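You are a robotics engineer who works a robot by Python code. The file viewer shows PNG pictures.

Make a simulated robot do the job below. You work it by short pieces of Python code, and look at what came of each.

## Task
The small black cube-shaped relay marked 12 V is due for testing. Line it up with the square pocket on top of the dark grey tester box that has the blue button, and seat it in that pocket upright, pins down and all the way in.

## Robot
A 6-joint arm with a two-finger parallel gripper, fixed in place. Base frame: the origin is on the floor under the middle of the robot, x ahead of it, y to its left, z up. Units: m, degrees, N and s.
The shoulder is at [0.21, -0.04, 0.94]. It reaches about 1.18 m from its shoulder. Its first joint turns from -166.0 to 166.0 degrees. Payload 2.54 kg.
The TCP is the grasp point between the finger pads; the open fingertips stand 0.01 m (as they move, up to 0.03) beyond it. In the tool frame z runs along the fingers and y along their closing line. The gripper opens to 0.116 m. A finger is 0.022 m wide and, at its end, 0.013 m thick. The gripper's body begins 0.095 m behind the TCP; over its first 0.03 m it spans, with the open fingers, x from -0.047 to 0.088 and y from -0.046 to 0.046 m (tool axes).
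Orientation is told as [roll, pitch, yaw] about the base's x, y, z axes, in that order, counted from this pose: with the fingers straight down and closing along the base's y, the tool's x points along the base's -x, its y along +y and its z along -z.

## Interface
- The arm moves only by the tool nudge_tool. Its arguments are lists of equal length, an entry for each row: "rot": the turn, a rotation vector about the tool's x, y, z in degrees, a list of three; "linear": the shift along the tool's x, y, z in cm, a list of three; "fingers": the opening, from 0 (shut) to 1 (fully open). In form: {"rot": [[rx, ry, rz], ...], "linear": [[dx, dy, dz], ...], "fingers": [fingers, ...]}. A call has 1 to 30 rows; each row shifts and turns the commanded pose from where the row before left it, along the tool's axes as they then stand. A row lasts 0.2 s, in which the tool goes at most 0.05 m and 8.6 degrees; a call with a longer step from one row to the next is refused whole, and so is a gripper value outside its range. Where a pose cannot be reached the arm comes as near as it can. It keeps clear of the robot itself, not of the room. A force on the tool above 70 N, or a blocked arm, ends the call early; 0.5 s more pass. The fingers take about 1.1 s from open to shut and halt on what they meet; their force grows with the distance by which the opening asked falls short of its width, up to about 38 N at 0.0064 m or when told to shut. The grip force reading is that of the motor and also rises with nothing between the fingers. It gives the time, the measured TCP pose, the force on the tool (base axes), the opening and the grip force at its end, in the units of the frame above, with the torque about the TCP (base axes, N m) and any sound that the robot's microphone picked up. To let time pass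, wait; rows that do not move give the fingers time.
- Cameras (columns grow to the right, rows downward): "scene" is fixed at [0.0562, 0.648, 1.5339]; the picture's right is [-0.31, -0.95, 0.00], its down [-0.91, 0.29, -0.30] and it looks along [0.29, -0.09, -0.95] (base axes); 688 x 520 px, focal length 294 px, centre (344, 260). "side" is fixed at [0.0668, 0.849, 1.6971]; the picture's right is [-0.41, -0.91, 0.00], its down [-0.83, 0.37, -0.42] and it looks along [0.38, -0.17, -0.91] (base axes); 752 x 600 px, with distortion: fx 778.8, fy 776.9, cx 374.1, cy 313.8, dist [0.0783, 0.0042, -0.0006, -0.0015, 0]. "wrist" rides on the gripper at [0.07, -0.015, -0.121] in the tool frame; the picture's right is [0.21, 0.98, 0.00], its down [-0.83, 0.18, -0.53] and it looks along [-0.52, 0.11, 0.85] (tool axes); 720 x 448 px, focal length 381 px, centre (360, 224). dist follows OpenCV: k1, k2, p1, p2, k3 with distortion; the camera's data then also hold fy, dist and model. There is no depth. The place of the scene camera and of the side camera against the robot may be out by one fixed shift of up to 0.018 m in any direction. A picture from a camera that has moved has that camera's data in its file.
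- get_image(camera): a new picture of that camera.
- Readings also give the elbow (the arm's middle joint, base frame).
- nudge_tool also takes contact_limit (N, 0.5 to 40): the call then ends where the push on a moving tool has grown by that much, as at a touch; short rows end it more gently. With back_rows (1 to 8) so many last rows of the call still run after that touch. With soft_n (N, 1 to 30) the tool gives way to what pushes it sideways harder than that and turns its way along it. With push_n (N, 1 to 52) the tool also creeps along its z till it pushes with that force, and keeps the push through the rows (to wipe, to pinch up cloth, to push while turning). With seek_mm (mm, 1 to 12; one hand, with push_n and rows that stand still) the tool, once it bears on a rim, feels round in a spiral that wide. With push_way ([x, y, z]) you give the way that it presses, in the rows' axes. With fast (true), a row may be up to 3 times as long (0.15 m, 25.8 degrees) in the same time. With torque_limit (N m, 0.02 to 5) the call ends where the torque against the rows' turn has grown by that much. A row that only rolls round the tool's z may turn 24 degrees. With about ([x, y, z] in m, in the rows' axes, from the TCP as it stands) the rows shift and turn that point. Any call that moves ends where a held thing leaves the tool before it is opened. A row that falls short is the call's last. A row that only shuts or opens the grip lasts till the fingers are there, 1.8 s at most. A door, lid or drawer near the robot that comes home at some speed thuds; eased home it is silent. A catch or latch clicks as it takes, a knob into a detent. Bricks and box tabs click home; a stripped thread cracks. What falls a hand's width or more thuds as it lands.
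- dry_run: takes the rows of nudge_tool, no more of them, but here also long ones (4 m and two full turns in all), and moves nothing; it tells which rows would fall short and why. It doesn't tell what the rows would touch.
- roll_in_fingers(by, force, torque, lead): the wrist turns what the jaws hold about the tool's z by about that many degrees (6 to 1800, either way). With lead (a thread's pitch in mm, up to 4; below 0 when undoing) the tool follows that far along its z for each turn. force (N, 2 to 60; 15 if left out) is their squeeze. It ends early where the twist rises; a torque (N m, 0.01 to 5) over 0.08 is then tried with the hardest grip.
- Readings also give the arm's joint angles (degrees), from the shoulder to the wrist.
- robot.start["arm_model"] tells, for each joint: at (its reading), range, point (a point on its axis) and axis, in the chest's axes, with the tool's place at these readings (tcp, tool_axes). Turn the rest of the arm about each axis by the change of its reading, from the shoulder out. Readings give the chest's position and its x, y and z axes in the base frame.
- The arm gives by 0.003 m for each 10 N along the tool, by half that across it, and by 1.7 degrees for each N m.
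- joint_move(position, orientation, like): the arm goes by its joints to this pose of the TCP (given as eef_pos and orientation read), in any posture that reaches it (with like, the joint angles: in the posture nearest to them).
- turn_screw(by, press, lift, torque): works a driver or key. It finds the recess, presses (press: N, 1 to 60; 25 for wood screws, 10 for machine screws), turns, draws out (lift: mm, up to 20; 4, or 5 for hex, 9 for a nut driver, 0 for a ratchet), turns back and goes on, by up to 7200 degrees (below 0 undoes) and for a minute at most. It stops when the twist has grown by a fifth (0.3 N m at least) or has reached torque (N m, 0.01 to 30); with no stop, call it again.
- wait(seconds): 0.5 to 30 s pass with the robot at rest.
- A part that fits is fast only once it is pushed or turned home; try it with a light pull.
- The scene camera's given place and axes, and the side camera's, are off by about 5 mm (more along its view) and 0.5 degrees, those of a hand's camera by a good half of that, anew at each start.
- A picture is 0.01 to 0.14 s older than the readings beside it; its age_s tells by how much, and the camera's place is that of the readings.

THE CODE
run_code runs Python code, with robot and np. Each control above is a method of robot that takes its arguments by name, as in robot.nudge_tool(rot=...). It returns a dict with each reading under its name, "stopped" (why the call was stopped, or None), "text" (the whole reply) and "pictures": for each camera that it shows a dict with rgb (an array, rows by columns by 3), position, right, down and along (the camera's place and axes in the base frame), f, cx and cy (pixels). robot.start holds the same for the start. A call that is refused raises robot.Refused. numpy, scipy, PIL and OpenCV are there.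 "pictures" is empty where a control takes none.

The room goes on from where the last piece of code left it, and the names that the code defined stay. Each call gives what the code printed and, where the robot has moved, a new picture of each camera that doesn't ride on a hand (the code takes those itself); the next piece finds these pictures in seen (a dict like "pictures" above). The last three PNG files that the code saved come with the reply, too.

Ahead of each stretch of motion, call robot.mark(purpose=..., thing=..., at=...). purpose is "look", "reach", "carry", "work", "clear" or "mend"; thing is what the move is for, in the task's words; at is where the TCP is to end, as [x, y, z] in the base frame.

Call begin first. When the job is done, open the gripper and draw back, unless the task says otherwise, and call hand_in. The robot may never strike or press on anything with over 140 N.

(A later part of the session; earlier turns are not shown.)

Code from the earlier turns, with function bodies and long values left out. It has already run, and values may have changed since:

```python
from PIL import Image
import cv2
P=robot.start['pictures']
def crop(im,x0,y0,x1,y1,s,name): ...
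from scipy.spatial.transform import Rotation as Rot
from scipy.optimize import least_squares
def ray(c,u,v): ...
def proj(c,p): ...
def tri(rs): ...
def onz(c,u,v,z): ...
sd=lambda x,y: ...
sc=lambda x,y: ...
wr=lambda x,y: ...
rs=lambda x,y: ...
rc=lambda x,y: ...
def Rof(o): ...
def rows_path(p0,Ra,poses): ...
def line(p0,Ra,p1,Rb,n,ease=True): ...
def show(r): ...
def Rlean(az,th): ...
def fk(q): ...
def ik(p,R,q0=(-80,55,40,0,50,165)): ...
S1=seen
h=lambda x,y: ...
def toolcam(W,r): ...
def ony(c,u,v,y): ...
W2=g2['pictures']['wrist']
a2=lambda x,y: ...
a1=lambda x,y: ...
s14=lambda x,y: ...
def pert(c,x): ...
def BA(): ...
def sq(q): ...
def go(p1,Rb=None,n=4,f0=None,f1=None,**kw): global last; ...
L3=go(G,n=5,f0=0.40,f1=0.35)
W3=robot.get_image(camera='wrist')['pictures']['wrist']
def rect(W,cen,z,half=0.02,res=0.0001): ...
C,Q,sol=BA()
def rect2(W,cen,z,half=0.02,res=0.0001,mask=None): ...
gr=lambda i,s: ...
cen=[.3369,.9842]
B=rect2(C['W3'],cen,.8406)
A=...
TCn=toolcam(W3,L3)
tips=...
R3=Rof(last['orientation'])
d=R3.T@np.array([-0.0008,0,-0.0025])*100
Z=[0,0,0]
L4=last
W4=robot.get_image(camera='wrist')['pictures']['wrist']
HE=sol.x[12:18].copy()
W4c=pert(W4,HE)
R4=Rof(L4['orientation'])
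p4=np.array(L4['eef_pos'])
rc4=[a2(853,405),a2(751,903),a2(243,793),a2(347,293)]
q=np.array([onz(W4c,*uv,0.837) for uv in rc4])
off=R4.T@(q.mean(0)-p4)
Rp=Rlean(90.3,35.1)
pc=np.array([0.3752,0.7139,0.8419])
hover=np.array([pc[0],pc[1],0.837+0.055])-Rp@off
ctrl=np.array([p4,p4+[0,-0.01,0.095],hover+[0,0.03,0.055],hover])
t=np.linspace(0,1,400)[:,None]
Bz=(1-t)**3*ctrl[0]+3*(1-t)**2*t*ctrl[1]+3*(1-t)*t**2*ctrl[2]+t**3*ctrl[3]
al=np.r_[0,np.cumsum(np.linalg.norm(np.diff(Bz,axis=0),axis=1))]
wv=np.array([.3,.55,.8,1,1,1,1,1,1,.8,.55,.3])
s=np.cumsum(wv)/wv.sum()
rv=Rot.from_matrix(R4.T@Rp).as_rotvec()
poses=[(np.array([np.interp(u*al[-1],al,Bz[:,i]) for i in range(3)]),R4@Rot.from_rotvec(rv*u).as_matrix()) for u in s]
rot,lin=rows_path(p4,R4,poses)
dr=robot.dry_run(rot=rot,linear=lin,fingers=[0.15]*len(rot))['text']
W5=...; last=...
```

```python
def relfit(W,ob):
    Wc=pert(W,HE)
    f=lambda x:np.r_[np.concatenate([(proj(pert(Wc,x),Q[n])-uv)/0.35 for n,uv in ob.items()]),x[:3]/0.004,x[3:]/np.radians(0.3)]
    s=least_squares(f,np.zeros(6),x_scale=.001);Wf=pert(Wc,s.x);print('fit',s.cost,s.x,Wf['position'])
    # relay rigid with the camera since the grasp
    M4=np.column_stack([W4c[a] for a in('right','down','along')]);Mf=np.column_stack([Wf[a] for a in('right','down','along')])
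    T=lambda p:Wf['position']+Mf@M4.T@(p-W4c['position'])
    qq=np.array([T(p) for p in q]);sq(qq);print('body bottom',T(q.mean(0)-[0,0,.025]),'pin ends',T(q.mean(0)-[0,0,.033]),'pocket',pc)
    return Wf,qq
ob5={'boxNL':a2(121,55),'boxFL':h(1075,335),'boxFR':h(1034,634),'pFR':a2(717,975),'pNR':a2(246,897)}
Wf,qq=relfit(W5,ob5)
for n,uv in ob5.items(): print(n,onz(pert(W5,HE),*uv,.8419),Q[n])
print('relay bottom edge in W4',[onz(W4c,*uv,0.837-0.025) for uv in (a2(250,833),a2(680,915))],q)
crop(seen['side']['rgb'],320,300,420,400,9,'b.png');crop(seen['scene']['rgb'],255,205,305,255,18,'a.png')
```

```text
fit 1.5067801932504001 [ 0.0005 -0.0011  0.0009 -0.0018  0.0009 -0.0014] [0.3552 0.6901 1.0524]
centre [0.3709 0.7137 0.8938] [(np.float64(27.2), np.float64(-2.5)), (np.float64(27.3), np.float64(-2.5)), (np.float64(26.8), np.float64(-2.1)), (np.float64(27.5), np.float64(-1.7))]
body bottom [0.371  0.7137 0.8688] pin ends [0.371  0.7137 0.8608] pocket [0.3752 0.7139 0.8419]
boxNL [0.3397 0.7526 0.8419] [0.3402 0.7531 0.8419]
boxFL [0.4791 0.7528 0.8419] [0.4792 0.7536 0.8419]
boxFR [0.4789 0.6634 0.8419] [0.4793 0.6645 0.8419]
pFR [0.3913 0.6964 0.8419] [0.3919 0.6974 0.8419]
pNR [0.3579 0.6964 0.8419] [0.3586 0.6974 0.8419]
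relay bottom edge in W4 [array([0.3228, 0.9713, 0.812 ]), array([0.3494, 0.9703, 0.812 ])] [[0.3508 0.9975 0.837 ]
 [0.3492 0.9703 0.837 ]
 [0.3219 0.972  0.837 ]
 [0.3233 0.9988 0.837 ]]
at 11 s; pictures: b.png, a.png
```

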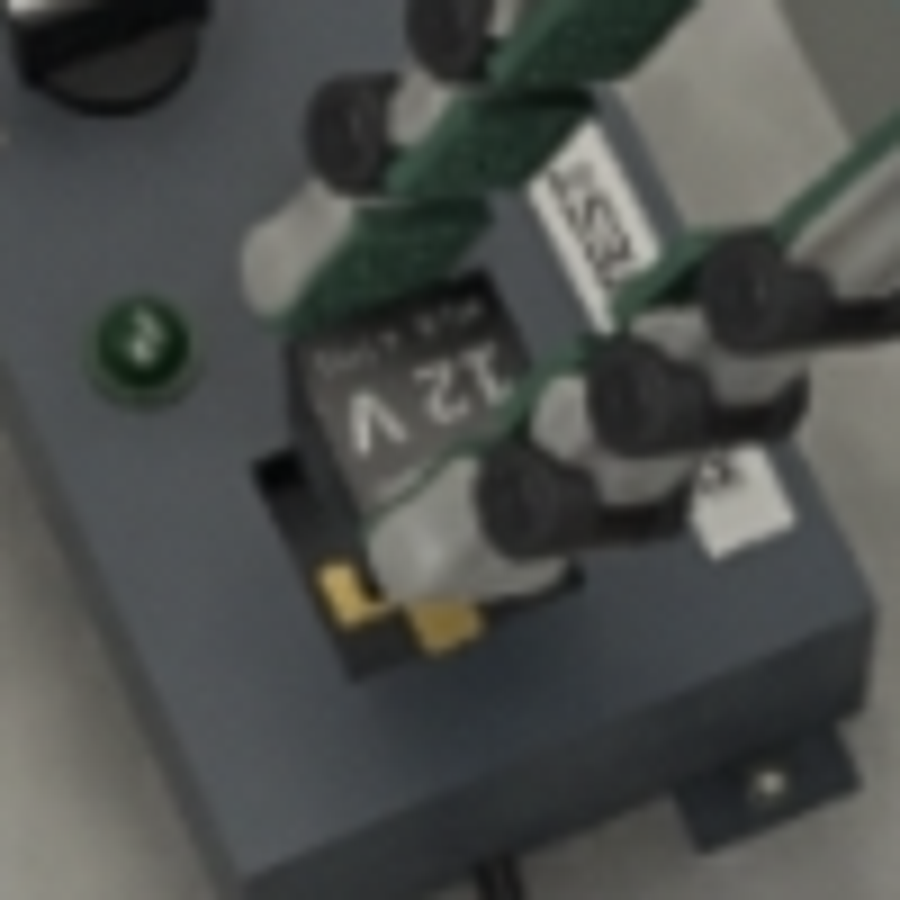

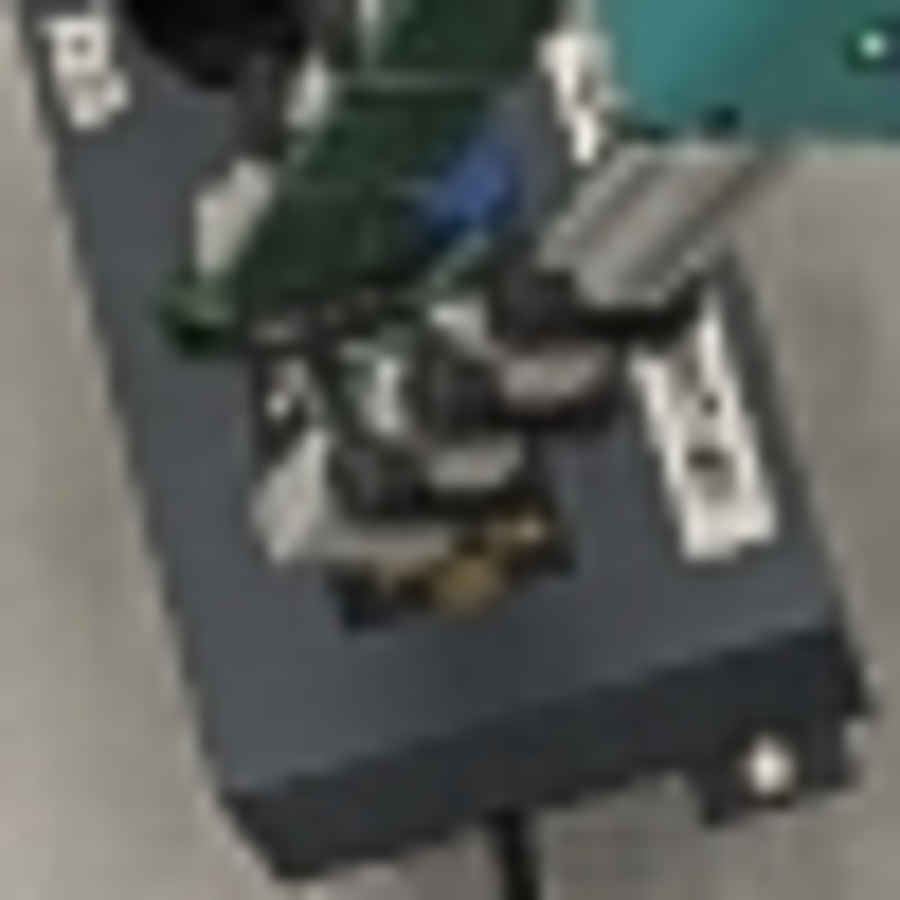

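```python
Rc=Rof(last['orientation']);Rn=Rot.from_euler('z',2.1,degrees=True).as_matrix()@Rc
tgt=np.array(last['eef_pos'])+Rc@off+[0.0041,0.0003,-0.020]-Rn@off
robot.mark(purpose='carry',thing='12 V relay',at=tgt.tolist())
L6=go(tgt,Rn,n=3,f1=0.15)
W6=robot.get_image(camera='wrist')['pictures']['wrist'];crop(W6['rgb'],290,105,450,255,7,'a.png');crop(W6['rgb'],480,140,600,340,5,'c.png')
```

```text
{'stopped': None, 'time': 11.6, 'eef_pos': [0.3751, 0.7053, 0.8925], 'orientation': [0.2, 35.0, -88.4], 'contact_force': [0.4, 0.5, 0.3], 'ft_torque': [0.02, -0.01, -0.02], 'opening': 0.028, 'gripper_force': 35.4, 'joint angles': [-74.5, 28.2, 0.0, 126.9, 11.4, 56.6, 159.5]}
at 12 s; pictures: scene, side, a.png, c.png
```

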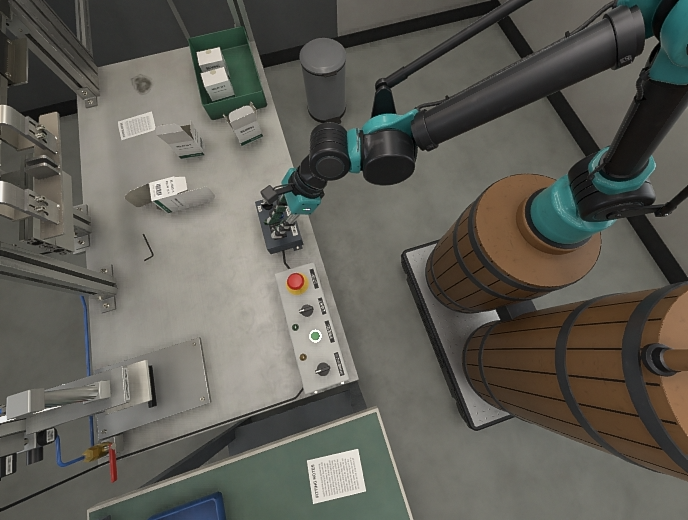

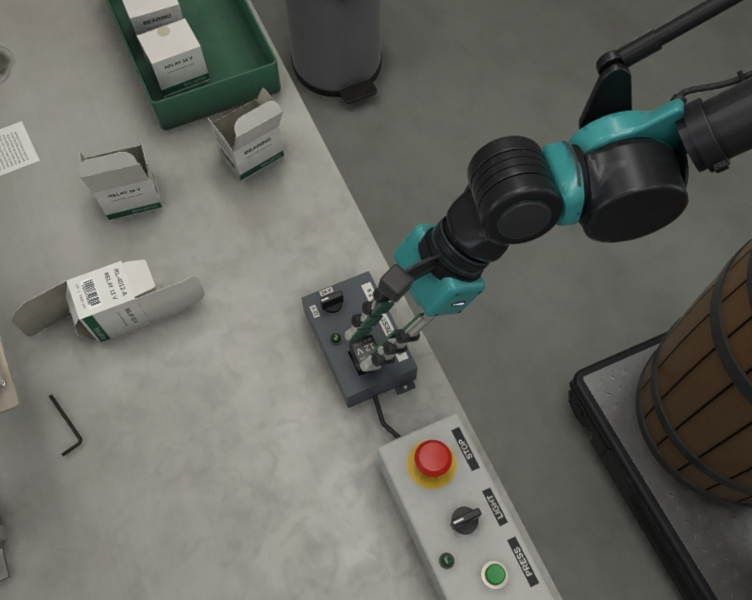

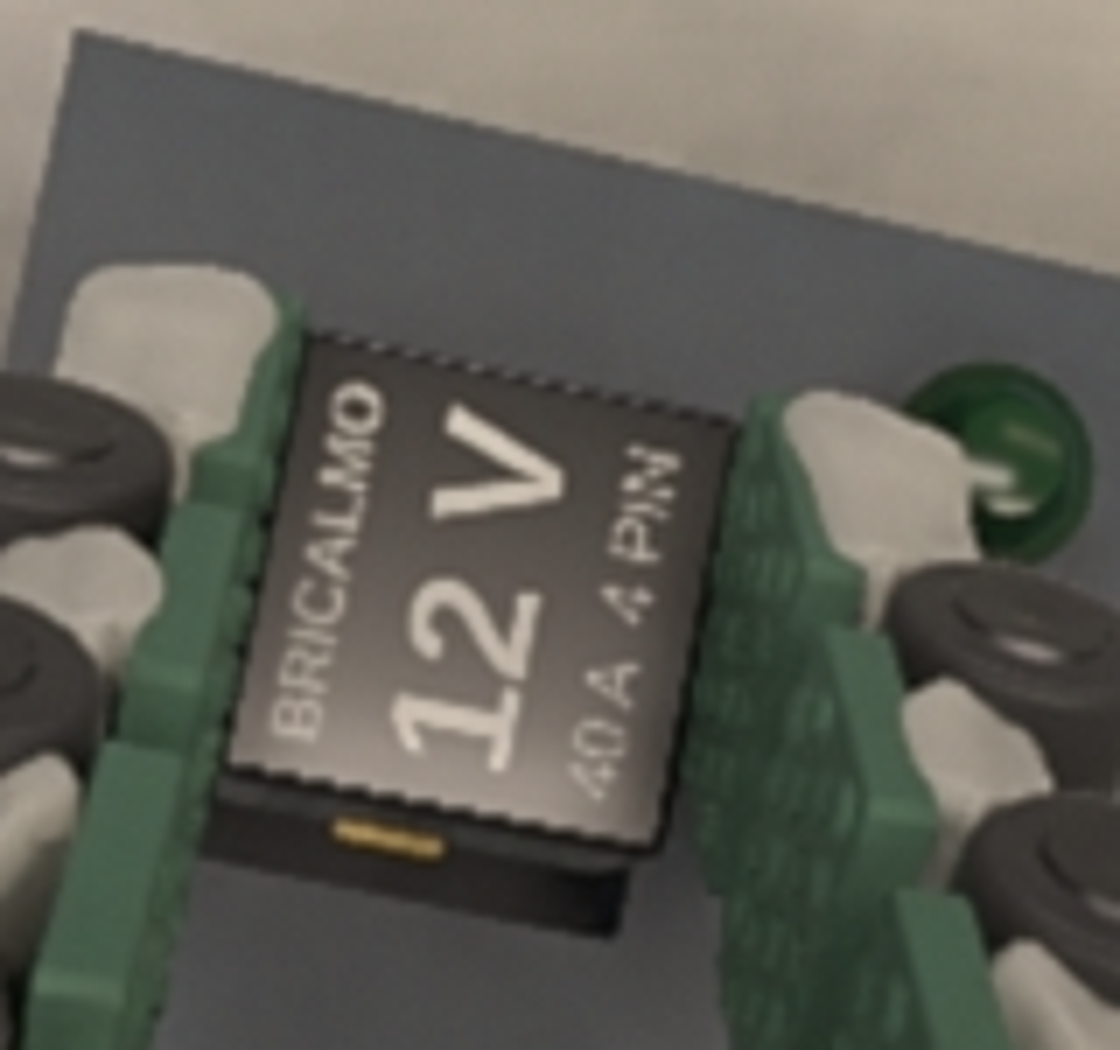

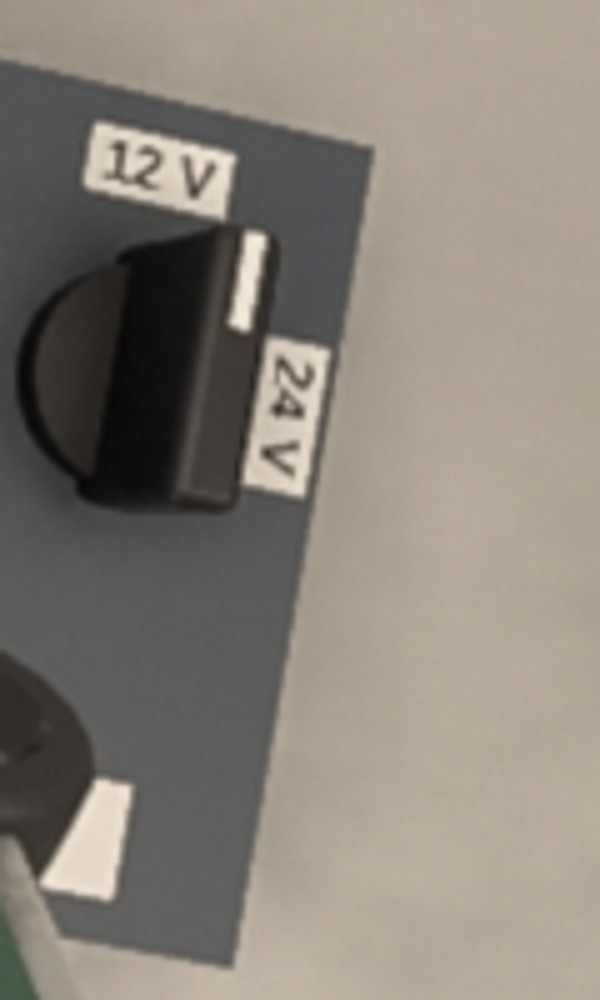

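```python
a7=lambda x,y:(290+x/7,105+y/7);c5=lambda x,y:(480+x/5,140+y/5)
Wf,qq=relfit(W6,{'boxNL':a7(75,27),'boxFL':c5(376,148),'boxFR':c5(234,969),'pFR':a7(616,940)})
```

```text
fit 1.5203043267762495 [-0.0003 -0.0001 -0.0019  0.0007 -0.0012 -0.0019] [0.3599 0.6912 1.0322]
centre [0.3743 0.715  0.8735] [(np.float64(27.2), np.float64(-0.2)), (np.float64(27.3), np.float64(-0.2)), (np.float64(26.8), np.float64(0.2)), (np.float64(27.5), np.float64(0.5))]
body bottom [0.3744 0.715  0.8485] pin ends [0.3744 0.715  0.8405] pocket [0.3752 0.7139 0.8419]
at 12 s; pictures: none, as the robot has not moved
```

```python
Rc=Rof(last['orientation'])
steps=[[0.0007,-0.0009,-0.003],[0,0,-0.003],[0,0,-0.003]]+[[0,0,-0.0015]]*10
robot.mark(purpose='work',thing='12 V relay into the tester pocket',at=[0.3755,0.7044,0.879])
last=robot.nudge_tool(rot=[Z]*len(steps),linear=[(Rc.T@np.array(d)*100).tolist() for d in steps],fingers=[0.15]*len(steps),contact_limit=8);print(last['text']);L7=last
W7=robot.get_image(camera='wrist')['pictures']['wrist'];crop(W7['rgb'],280,95,450,255,7,'a.png');crop(W7['rgb'],480,140,600,360,5,'c.png')
```

```text
time: 13.4
eef_pos: [0.376, 0.7045, 0.884]
orientation: [0.2, 35.0, -88.4]
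contact_force: [-0.1, 0.6, 1.6]
ft_torque: [0.03, 0.06, -0.02]
opening: 0.028
gripper_force: 35.2
joint angles: [-74.4, 29.0, 0.0, 128.2, 11.5, 56.6, 159.4]
elbow: [0.2687, 0.1664, 1.3275]
joints allow a turn about the tool's z of: [10.0, -330.0]
chest position: [0.2101, 0.0024, 0.9384]
chest axes: [[1.0, 0.0, -0.0006], [0.0, 1.0, -0.0014], [0.0006, 0.0014, 1.0]]
stopped in row 6: the force on the tool changed by as much as was asked; the commanded pose now lies on the row's line, as far along as the tool got
at 13 s; pictures: scene, side, a.png, c.png
```

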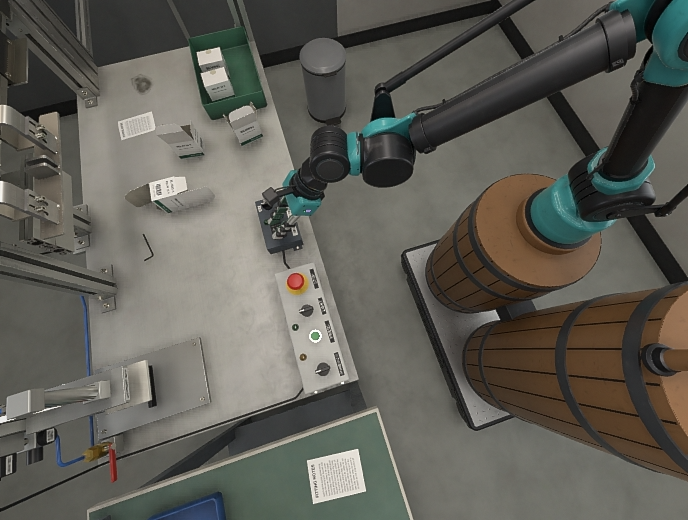

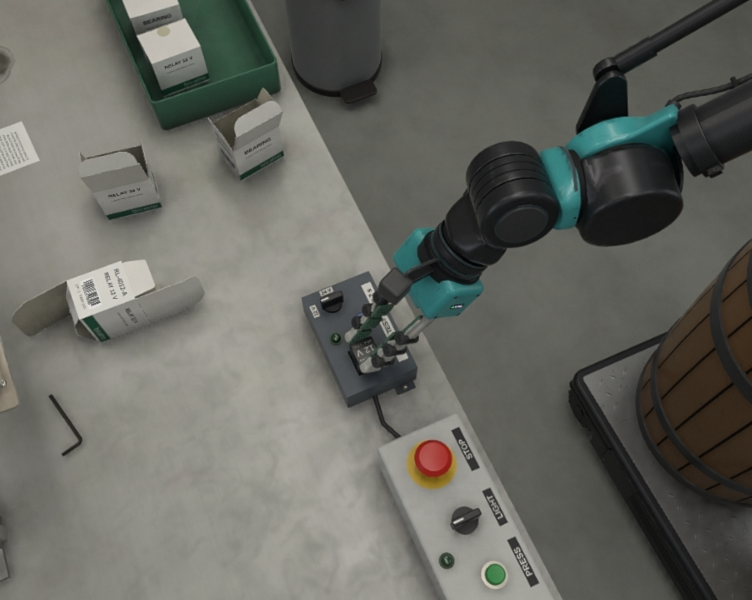

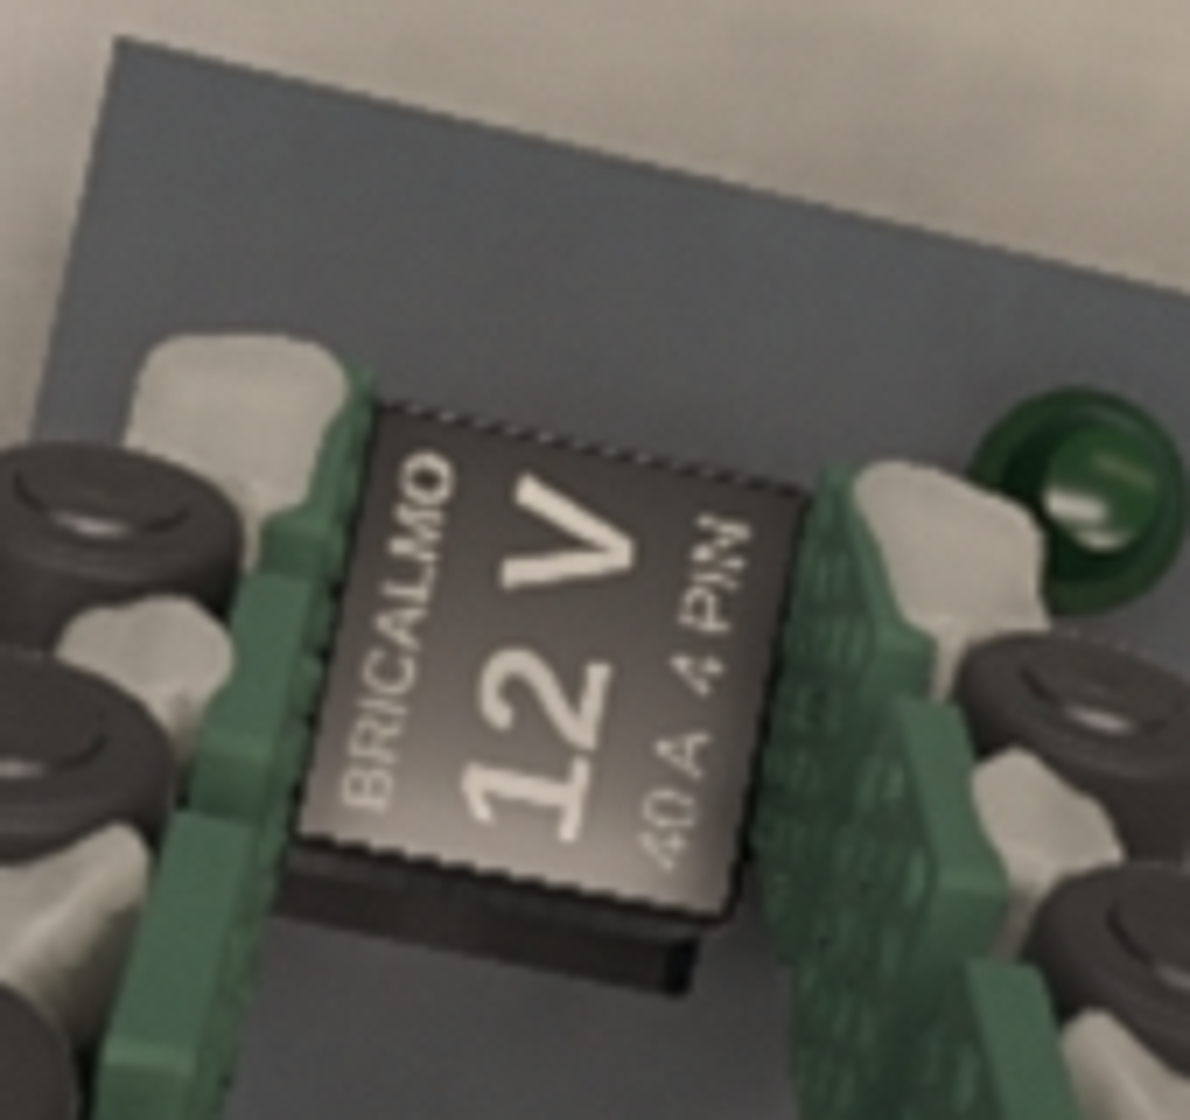

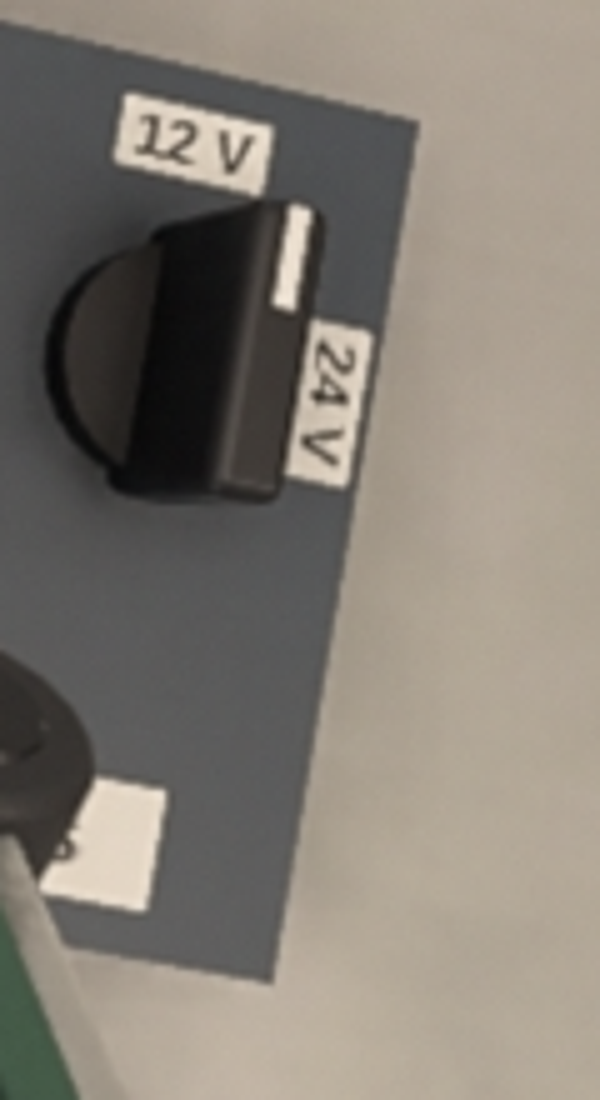

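```python
b7=lambda x,y:(280+x/7,95+y/7)
Wf,qq=relfit(W7,{'boxNL':b7(116,34),'boxFL':c5(420,122),'boxFR':c5(273,985),'pFR':b7(688,999)})
for cn,n,bot in (('W0','boxNR',wr(368,97)),('W0','boxFR',wr(24,748)),('side','boxNL',sd(350,887)),('scene','boxNL',sc(310,830))):
    r=least_squares(lambda hh:proj(C[cn],Q[n]-[0,0,hh[0]])-bot,[0.04]);print('box height',cn,r.x,r.fun)
for cn,n,bot in (('W0','pNL',wr(722,322)),('W0','pFL',wr(622,482))):
    r=least_squares(lambda hh:proj(C[cn],Q[n]-[0,0,hh[0]])-bot,[0.04]);print('pocket depth',cn,r.x,r.fun)
print([Q[n][2] for n in ('padL','padF','padN')])
br=lambda im,g=0.6:(255*(im/255.)**g).astype(np.uint8)
def avg(cam,n=8): return np.mean([robot.get_image(camera=cam)['pictures'][cam]['rgb'] for _ in range(n)],0)
crop(br(avg('side')),335,325,400,390,14,'b.png');crop(br(avg('scene')),260,212,300,252,22,'a.png')
```

```text
fit 1.6844834885281603 [ 0.0001 -0.0013 -0.0009 -0.0004  0.0007 -0.0003] [0.3613 0.6904 1.0223]
centre [0.376  0.7145 0.8636] [(np.float64(27.2), np.float64(-0.3)), (np.float64(27.3), np.float64(-0.3)), (np.float64(26.8), np.float64(0.2)), (np.float64(27.5), np.float64(0.5))]
body bottom [0.3761 0.7145 0.8386] pin ends [0.3761 0.7145 0.8306] pocket [0.3752 0.7139 0.8419]
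box height W0 [0.0407] [ 0.3763 -0.8122]
box height W0 [0.0378] [ 0.3852 -0.3198]
box height side [0.038] [ 0.137  -0.0134]
box height scene [0.0377] [-0.0151  0.0114]
pocket depth W0 [0.0136] [ 1.0704 -2.1775]
pocket depth W0 [0.0123] [ 0.2763 -0.4438]
[np.float64(0.8285292467847641), np.float64(0.828734837235936), np.float64(0.8281319293684668)]
at 13 s; pictures: b.png, a.png
```

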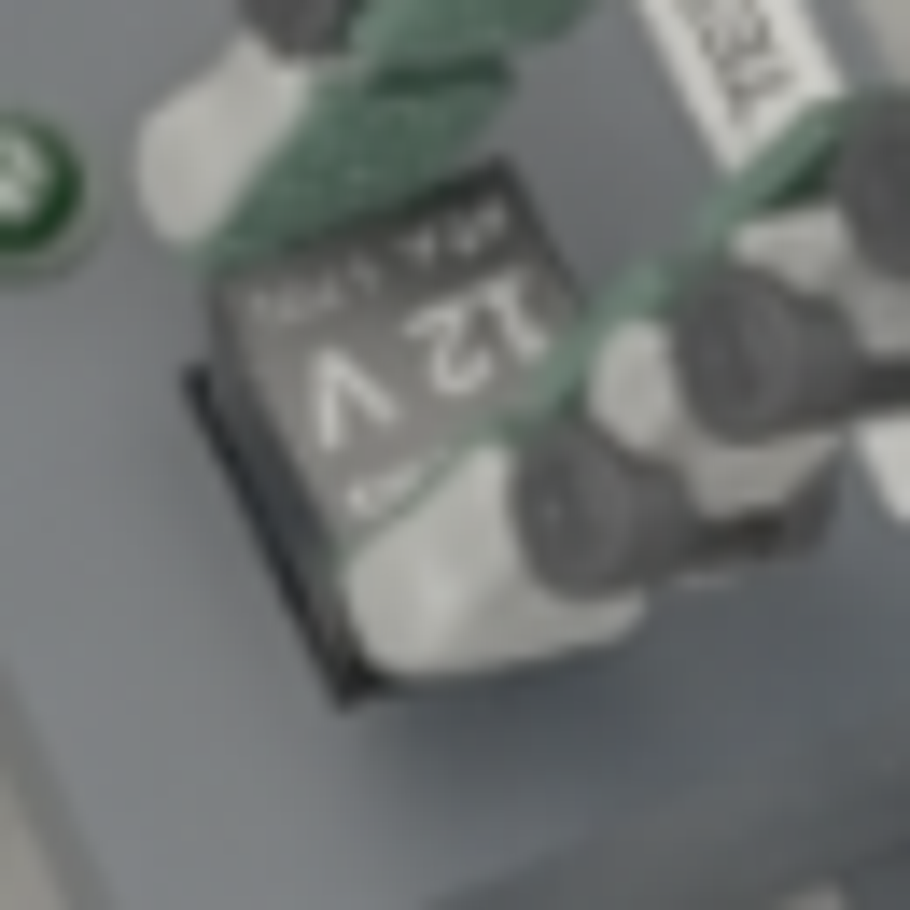

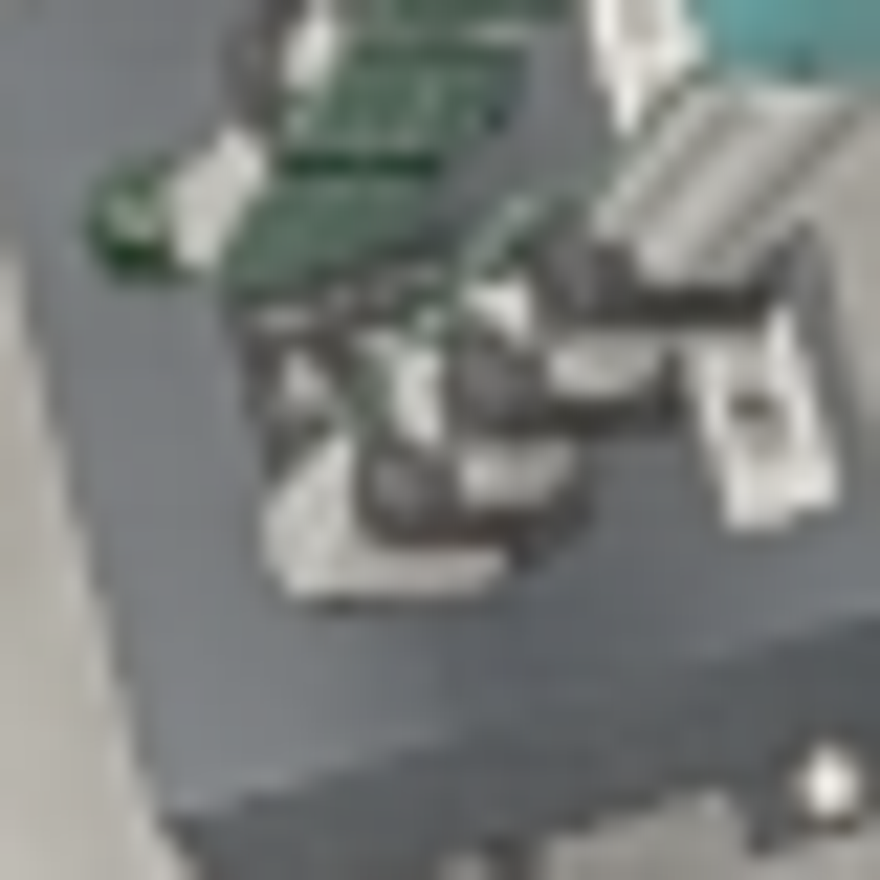

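```python
Rc=Rof(last['orientation'])
steps=[[-0.0001,0.0003,-0.00125]]*4
robot.mark(purpose='work',thing='12 V relay, press home in the pocket',at=[0.376,0.7045,0.883])
last=robot.nudge_tool(rot=[Z]*len(steps),linear=[(Rc.T@np.array(d)*100).tolist() for d in steps],fingers=[0.15]*len(steps),contact_limit=30);print(last['text']);L8=last
W8=robot.get_image(camera='wrist')['pictures']['wrist'];crop(W8['rgb'],280,95,450,255,7,'a.png');crop(W8['rgb'],480,140,600,360,5,'c.png')
```

```text
time: 14.5
eef_pos: [0.3759, 0.7045, 0.8839]
orientation: [0.2, 35.1, -88.5]
contact_force: [0.9, -1.2, 13.3]
ft_torque: [0.11, 0.02, 0.03]
opening: 0.028
gripper_force: 35.6
joint angles: [-74.4, 29.1, 0.0, 128.3, 11.5, 56.5, 159.4]
elbow: [0.2687, 0.1664, 1.3275]
joints allow a turn about the tool's z of: [10.0, -330.0]
chest position: [0.2114, 0.0004, 0.9391]
chest axes: [[1.0, 0.0, -0.0004], [0.0, 1.0, -0.0008], [0.0004, 0.0008, 1.0]]
at 15 s; pictures: scene, side, a.png, c.png
```

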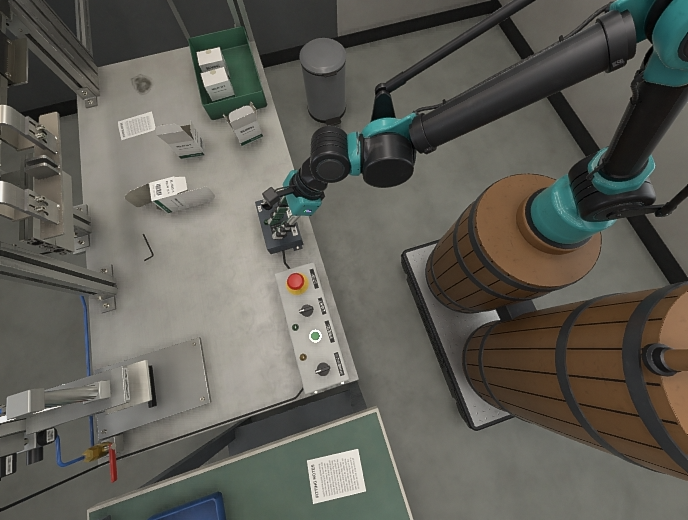

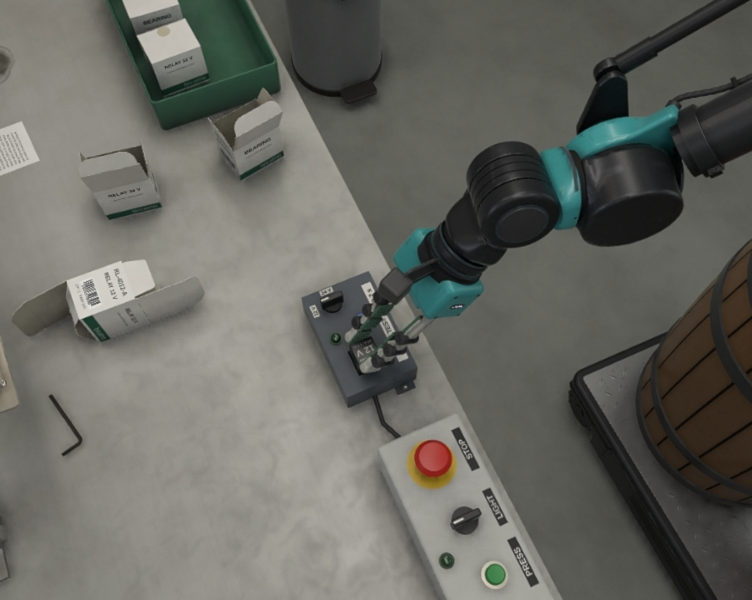

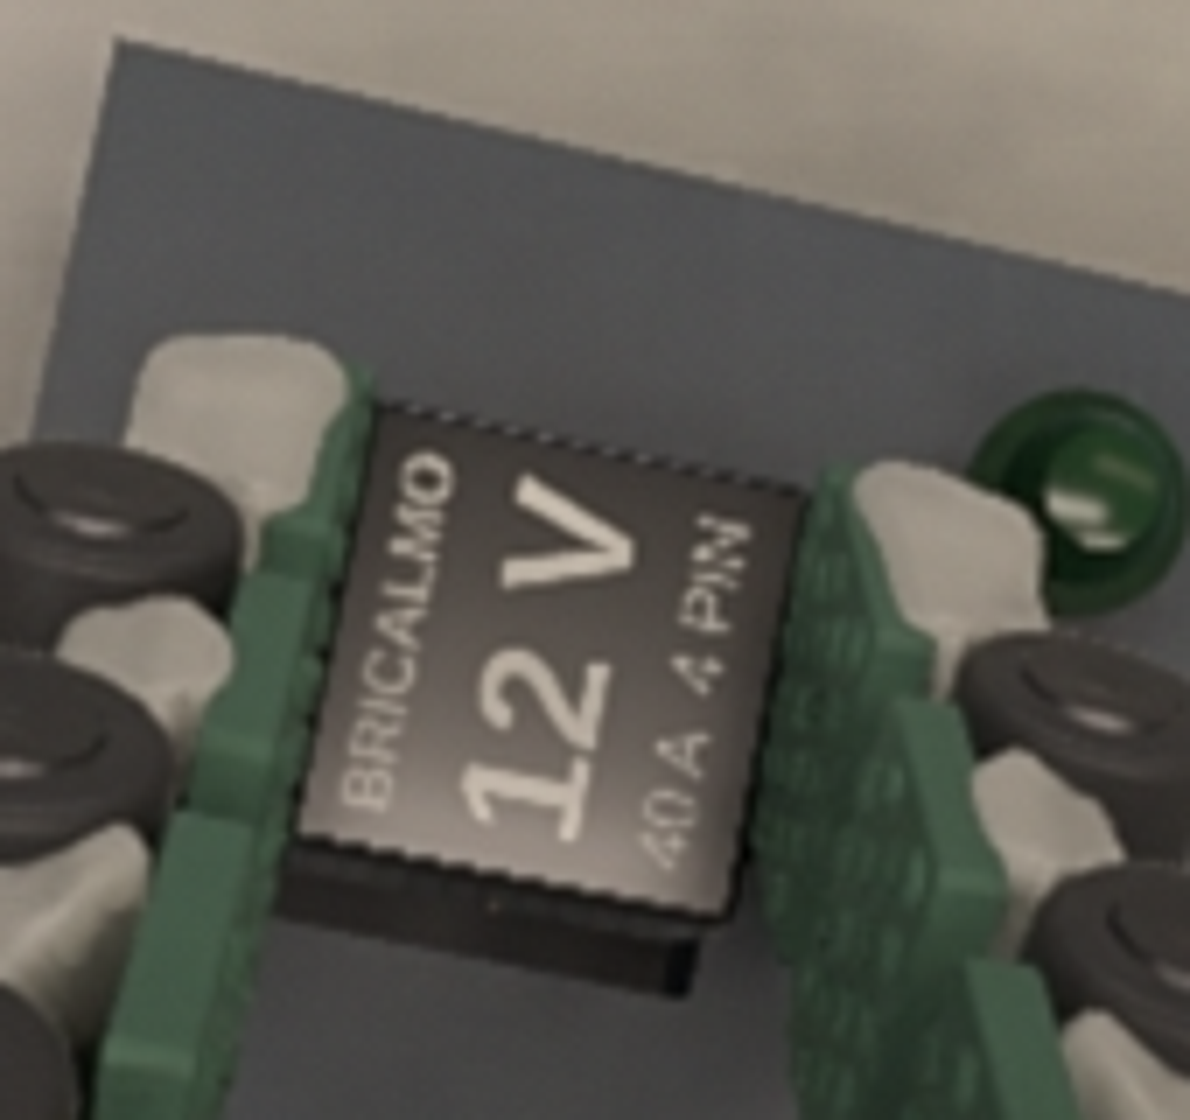

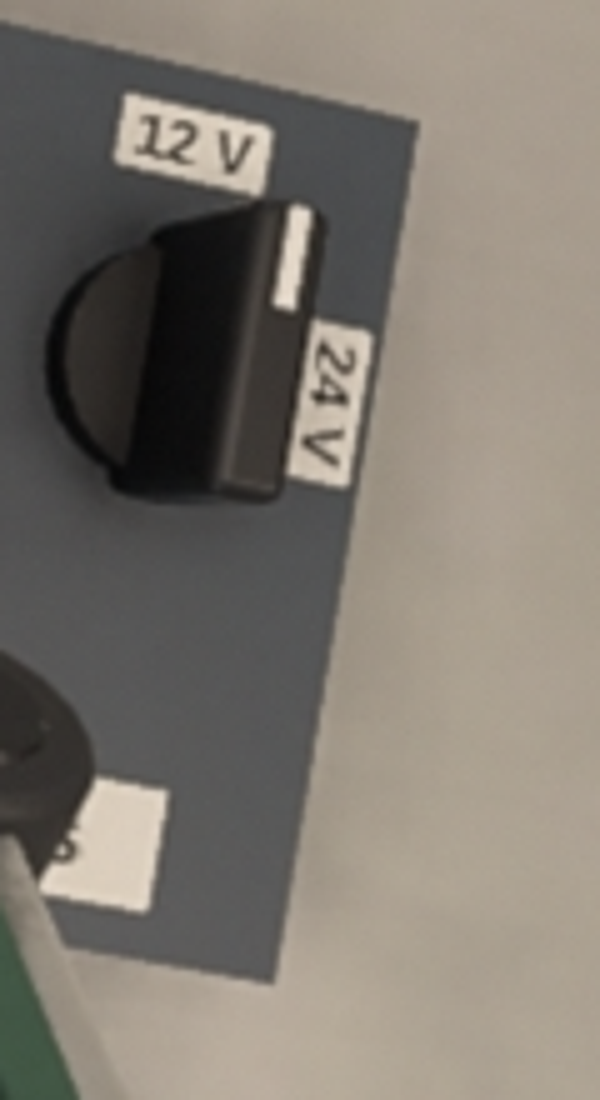

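```python
steps=[[-0.0001,0.0002,-0.002]]*3
last=robot.nudge_tool(rot=[Z]*len(steps),linear=[(Rc.T@np.array(d)*100).tolist() for d in steps],fingers=[0.15]*len(steps),contact_limit=25);print(last['text']);L9=last
W9=robot.get_image(camera='wrist')['pictures']['wrist'];crop(W9['rgb'],280,95,450,255,7,'a.png')
```

```text
time: 15.3
eef_pos: [0.3756, 0.704, 0.8837]
orientation: [0.5, 35.8, -88.4]
contact_force: [3.3, 1.9, 33.7]
ft_torque: [0.36, -0.06, -0.05]
opening: 0.028
gripper_force: 35.2
joint angles: [-74.4, 29.0, 0.0, 128.7, 11.5, 55.9, 159.4]
elbow: [0.2687, 0.1664, 1.3275]
joints allow a turn about the tool's z of: [10.0, -330.0]
chest position: [0.2101, -0.0003, 0.9383]
chest axes: [[1.0, 0.0, -0.0002], [0.0, 1.0, 0.0], [0.0002, 0.0, 1.0]]
at 15 s; pictures: scene, side, a.png
```

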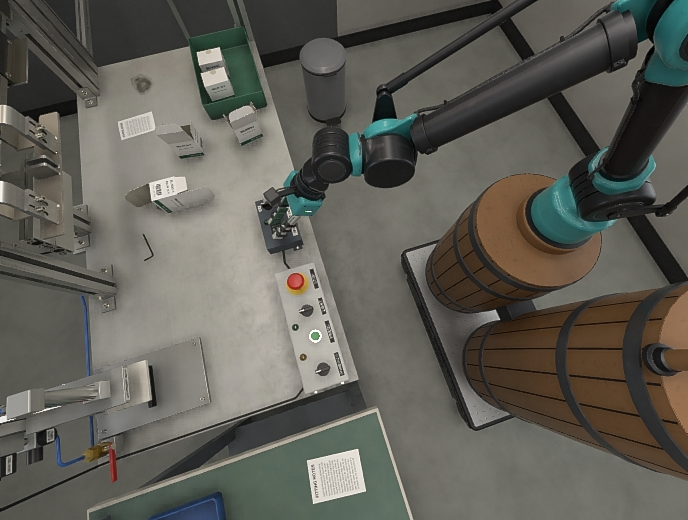

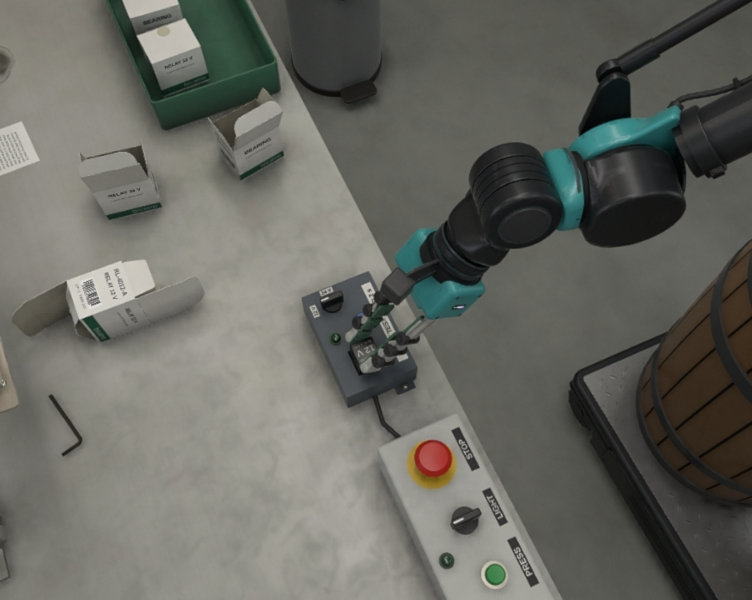

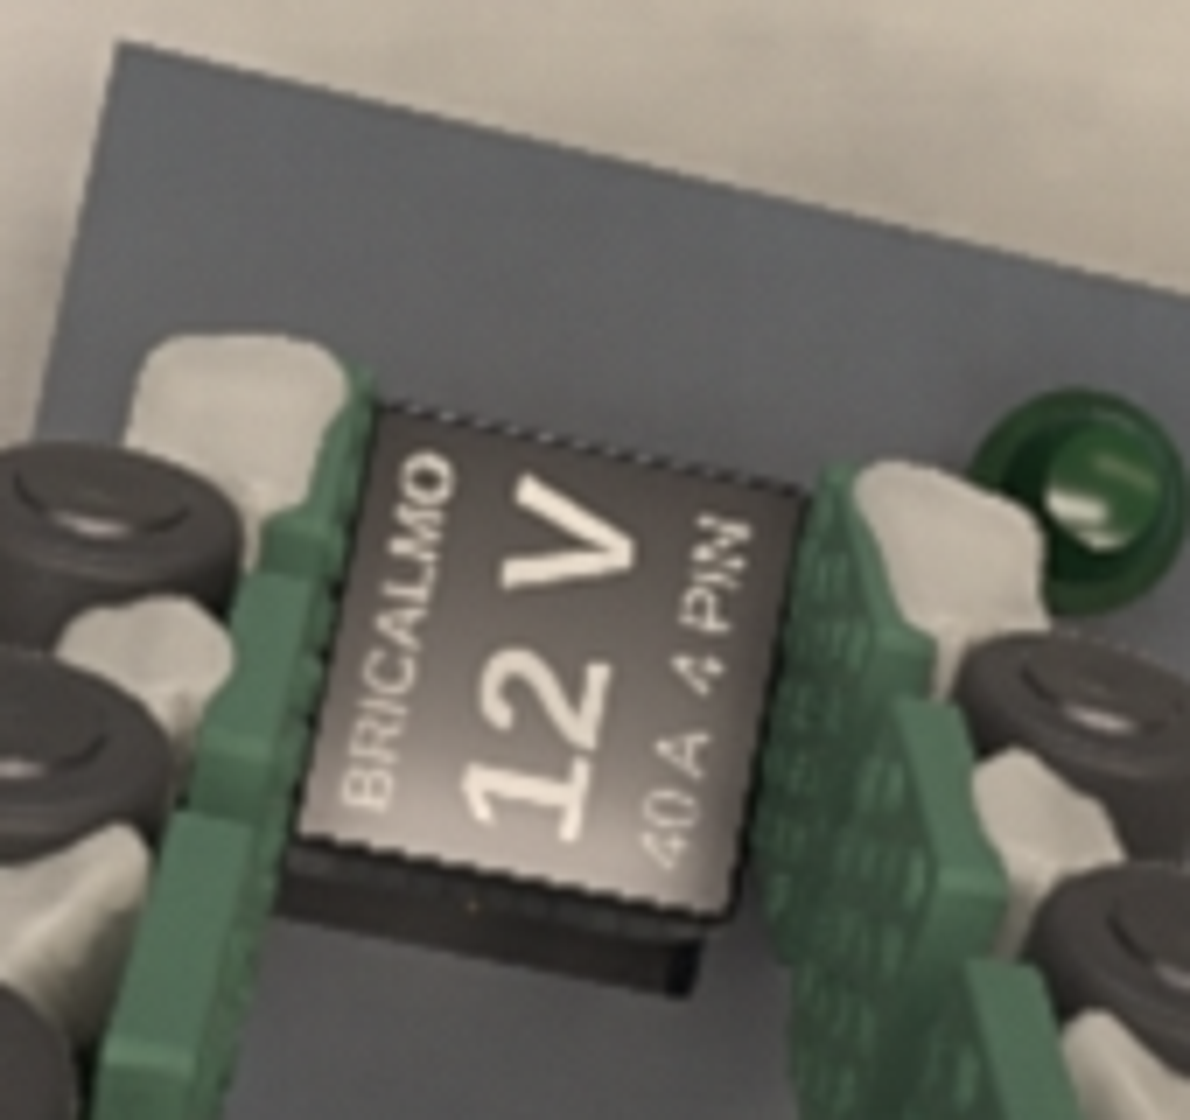

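```python
Rc=Rof(L7['orientation'])
end=np.array([0.376,0.665,0.99])
robot.mark(purpose='clear',thing='12 V relay',at=end.tolist())
steps=[[0.00035,-0.0009,0.0053]]*2+[Z]*4+[[0,-0.001,0.008],[0,-0.005,0.018],[0,-0.011,0.028],[0,-0.013,0.03],[0,-0.009,0.021]]
fg=[0.15,0.15,0.25,0.36,0.36,0.36,0.36,0.36,0.42,0.52,0.6]
last=robot.nudge_tool(rot=[Z]*len(steps),linear=[(Rc.T@np.array(d)*100).tolist() for d in steps],fingers=fg);print(last['text']);L10=last
W10=robot.get_image(camera='wrist')['pictures']['wrist'];crop(W10['rgb'],270,80,490,250,5,'a.png')
crop(avg('side').astype('u1'),290,260,430,420,6,'b.png');crop(avg('scene').astype('u1'),245,185,315,265,12,'c.png')
```

```text
time: 18.2
eef_pos: [0.3767, 0.666, 0.9846]
orientation: [0.0, 34.8, -88.4]
contact_force: [0.9, 0.0, -0.5]
ft_torque: [-0.01, -0.01, 0.0]
opening: 0.069
gripper_force: 0.0
joint angles: [-73.3, 17.8, 0.0, 116.4, 12.3, 57.1, 158.0]
elbow: [0.2494, 0.0911, 1.3628]
joints allow a turn about the tool's z of: [10.0, -330.0]
chest position: [0.211, 0.0019, 0.9395]
chest axes: [[1.0, 0.0001, -0.0006], [-0.0001, 1.0, -0.0013], [0.0006, 0.0013, 1.0]]
at 18 s; pictures: scene, side, a.png, b.png, c.png
```

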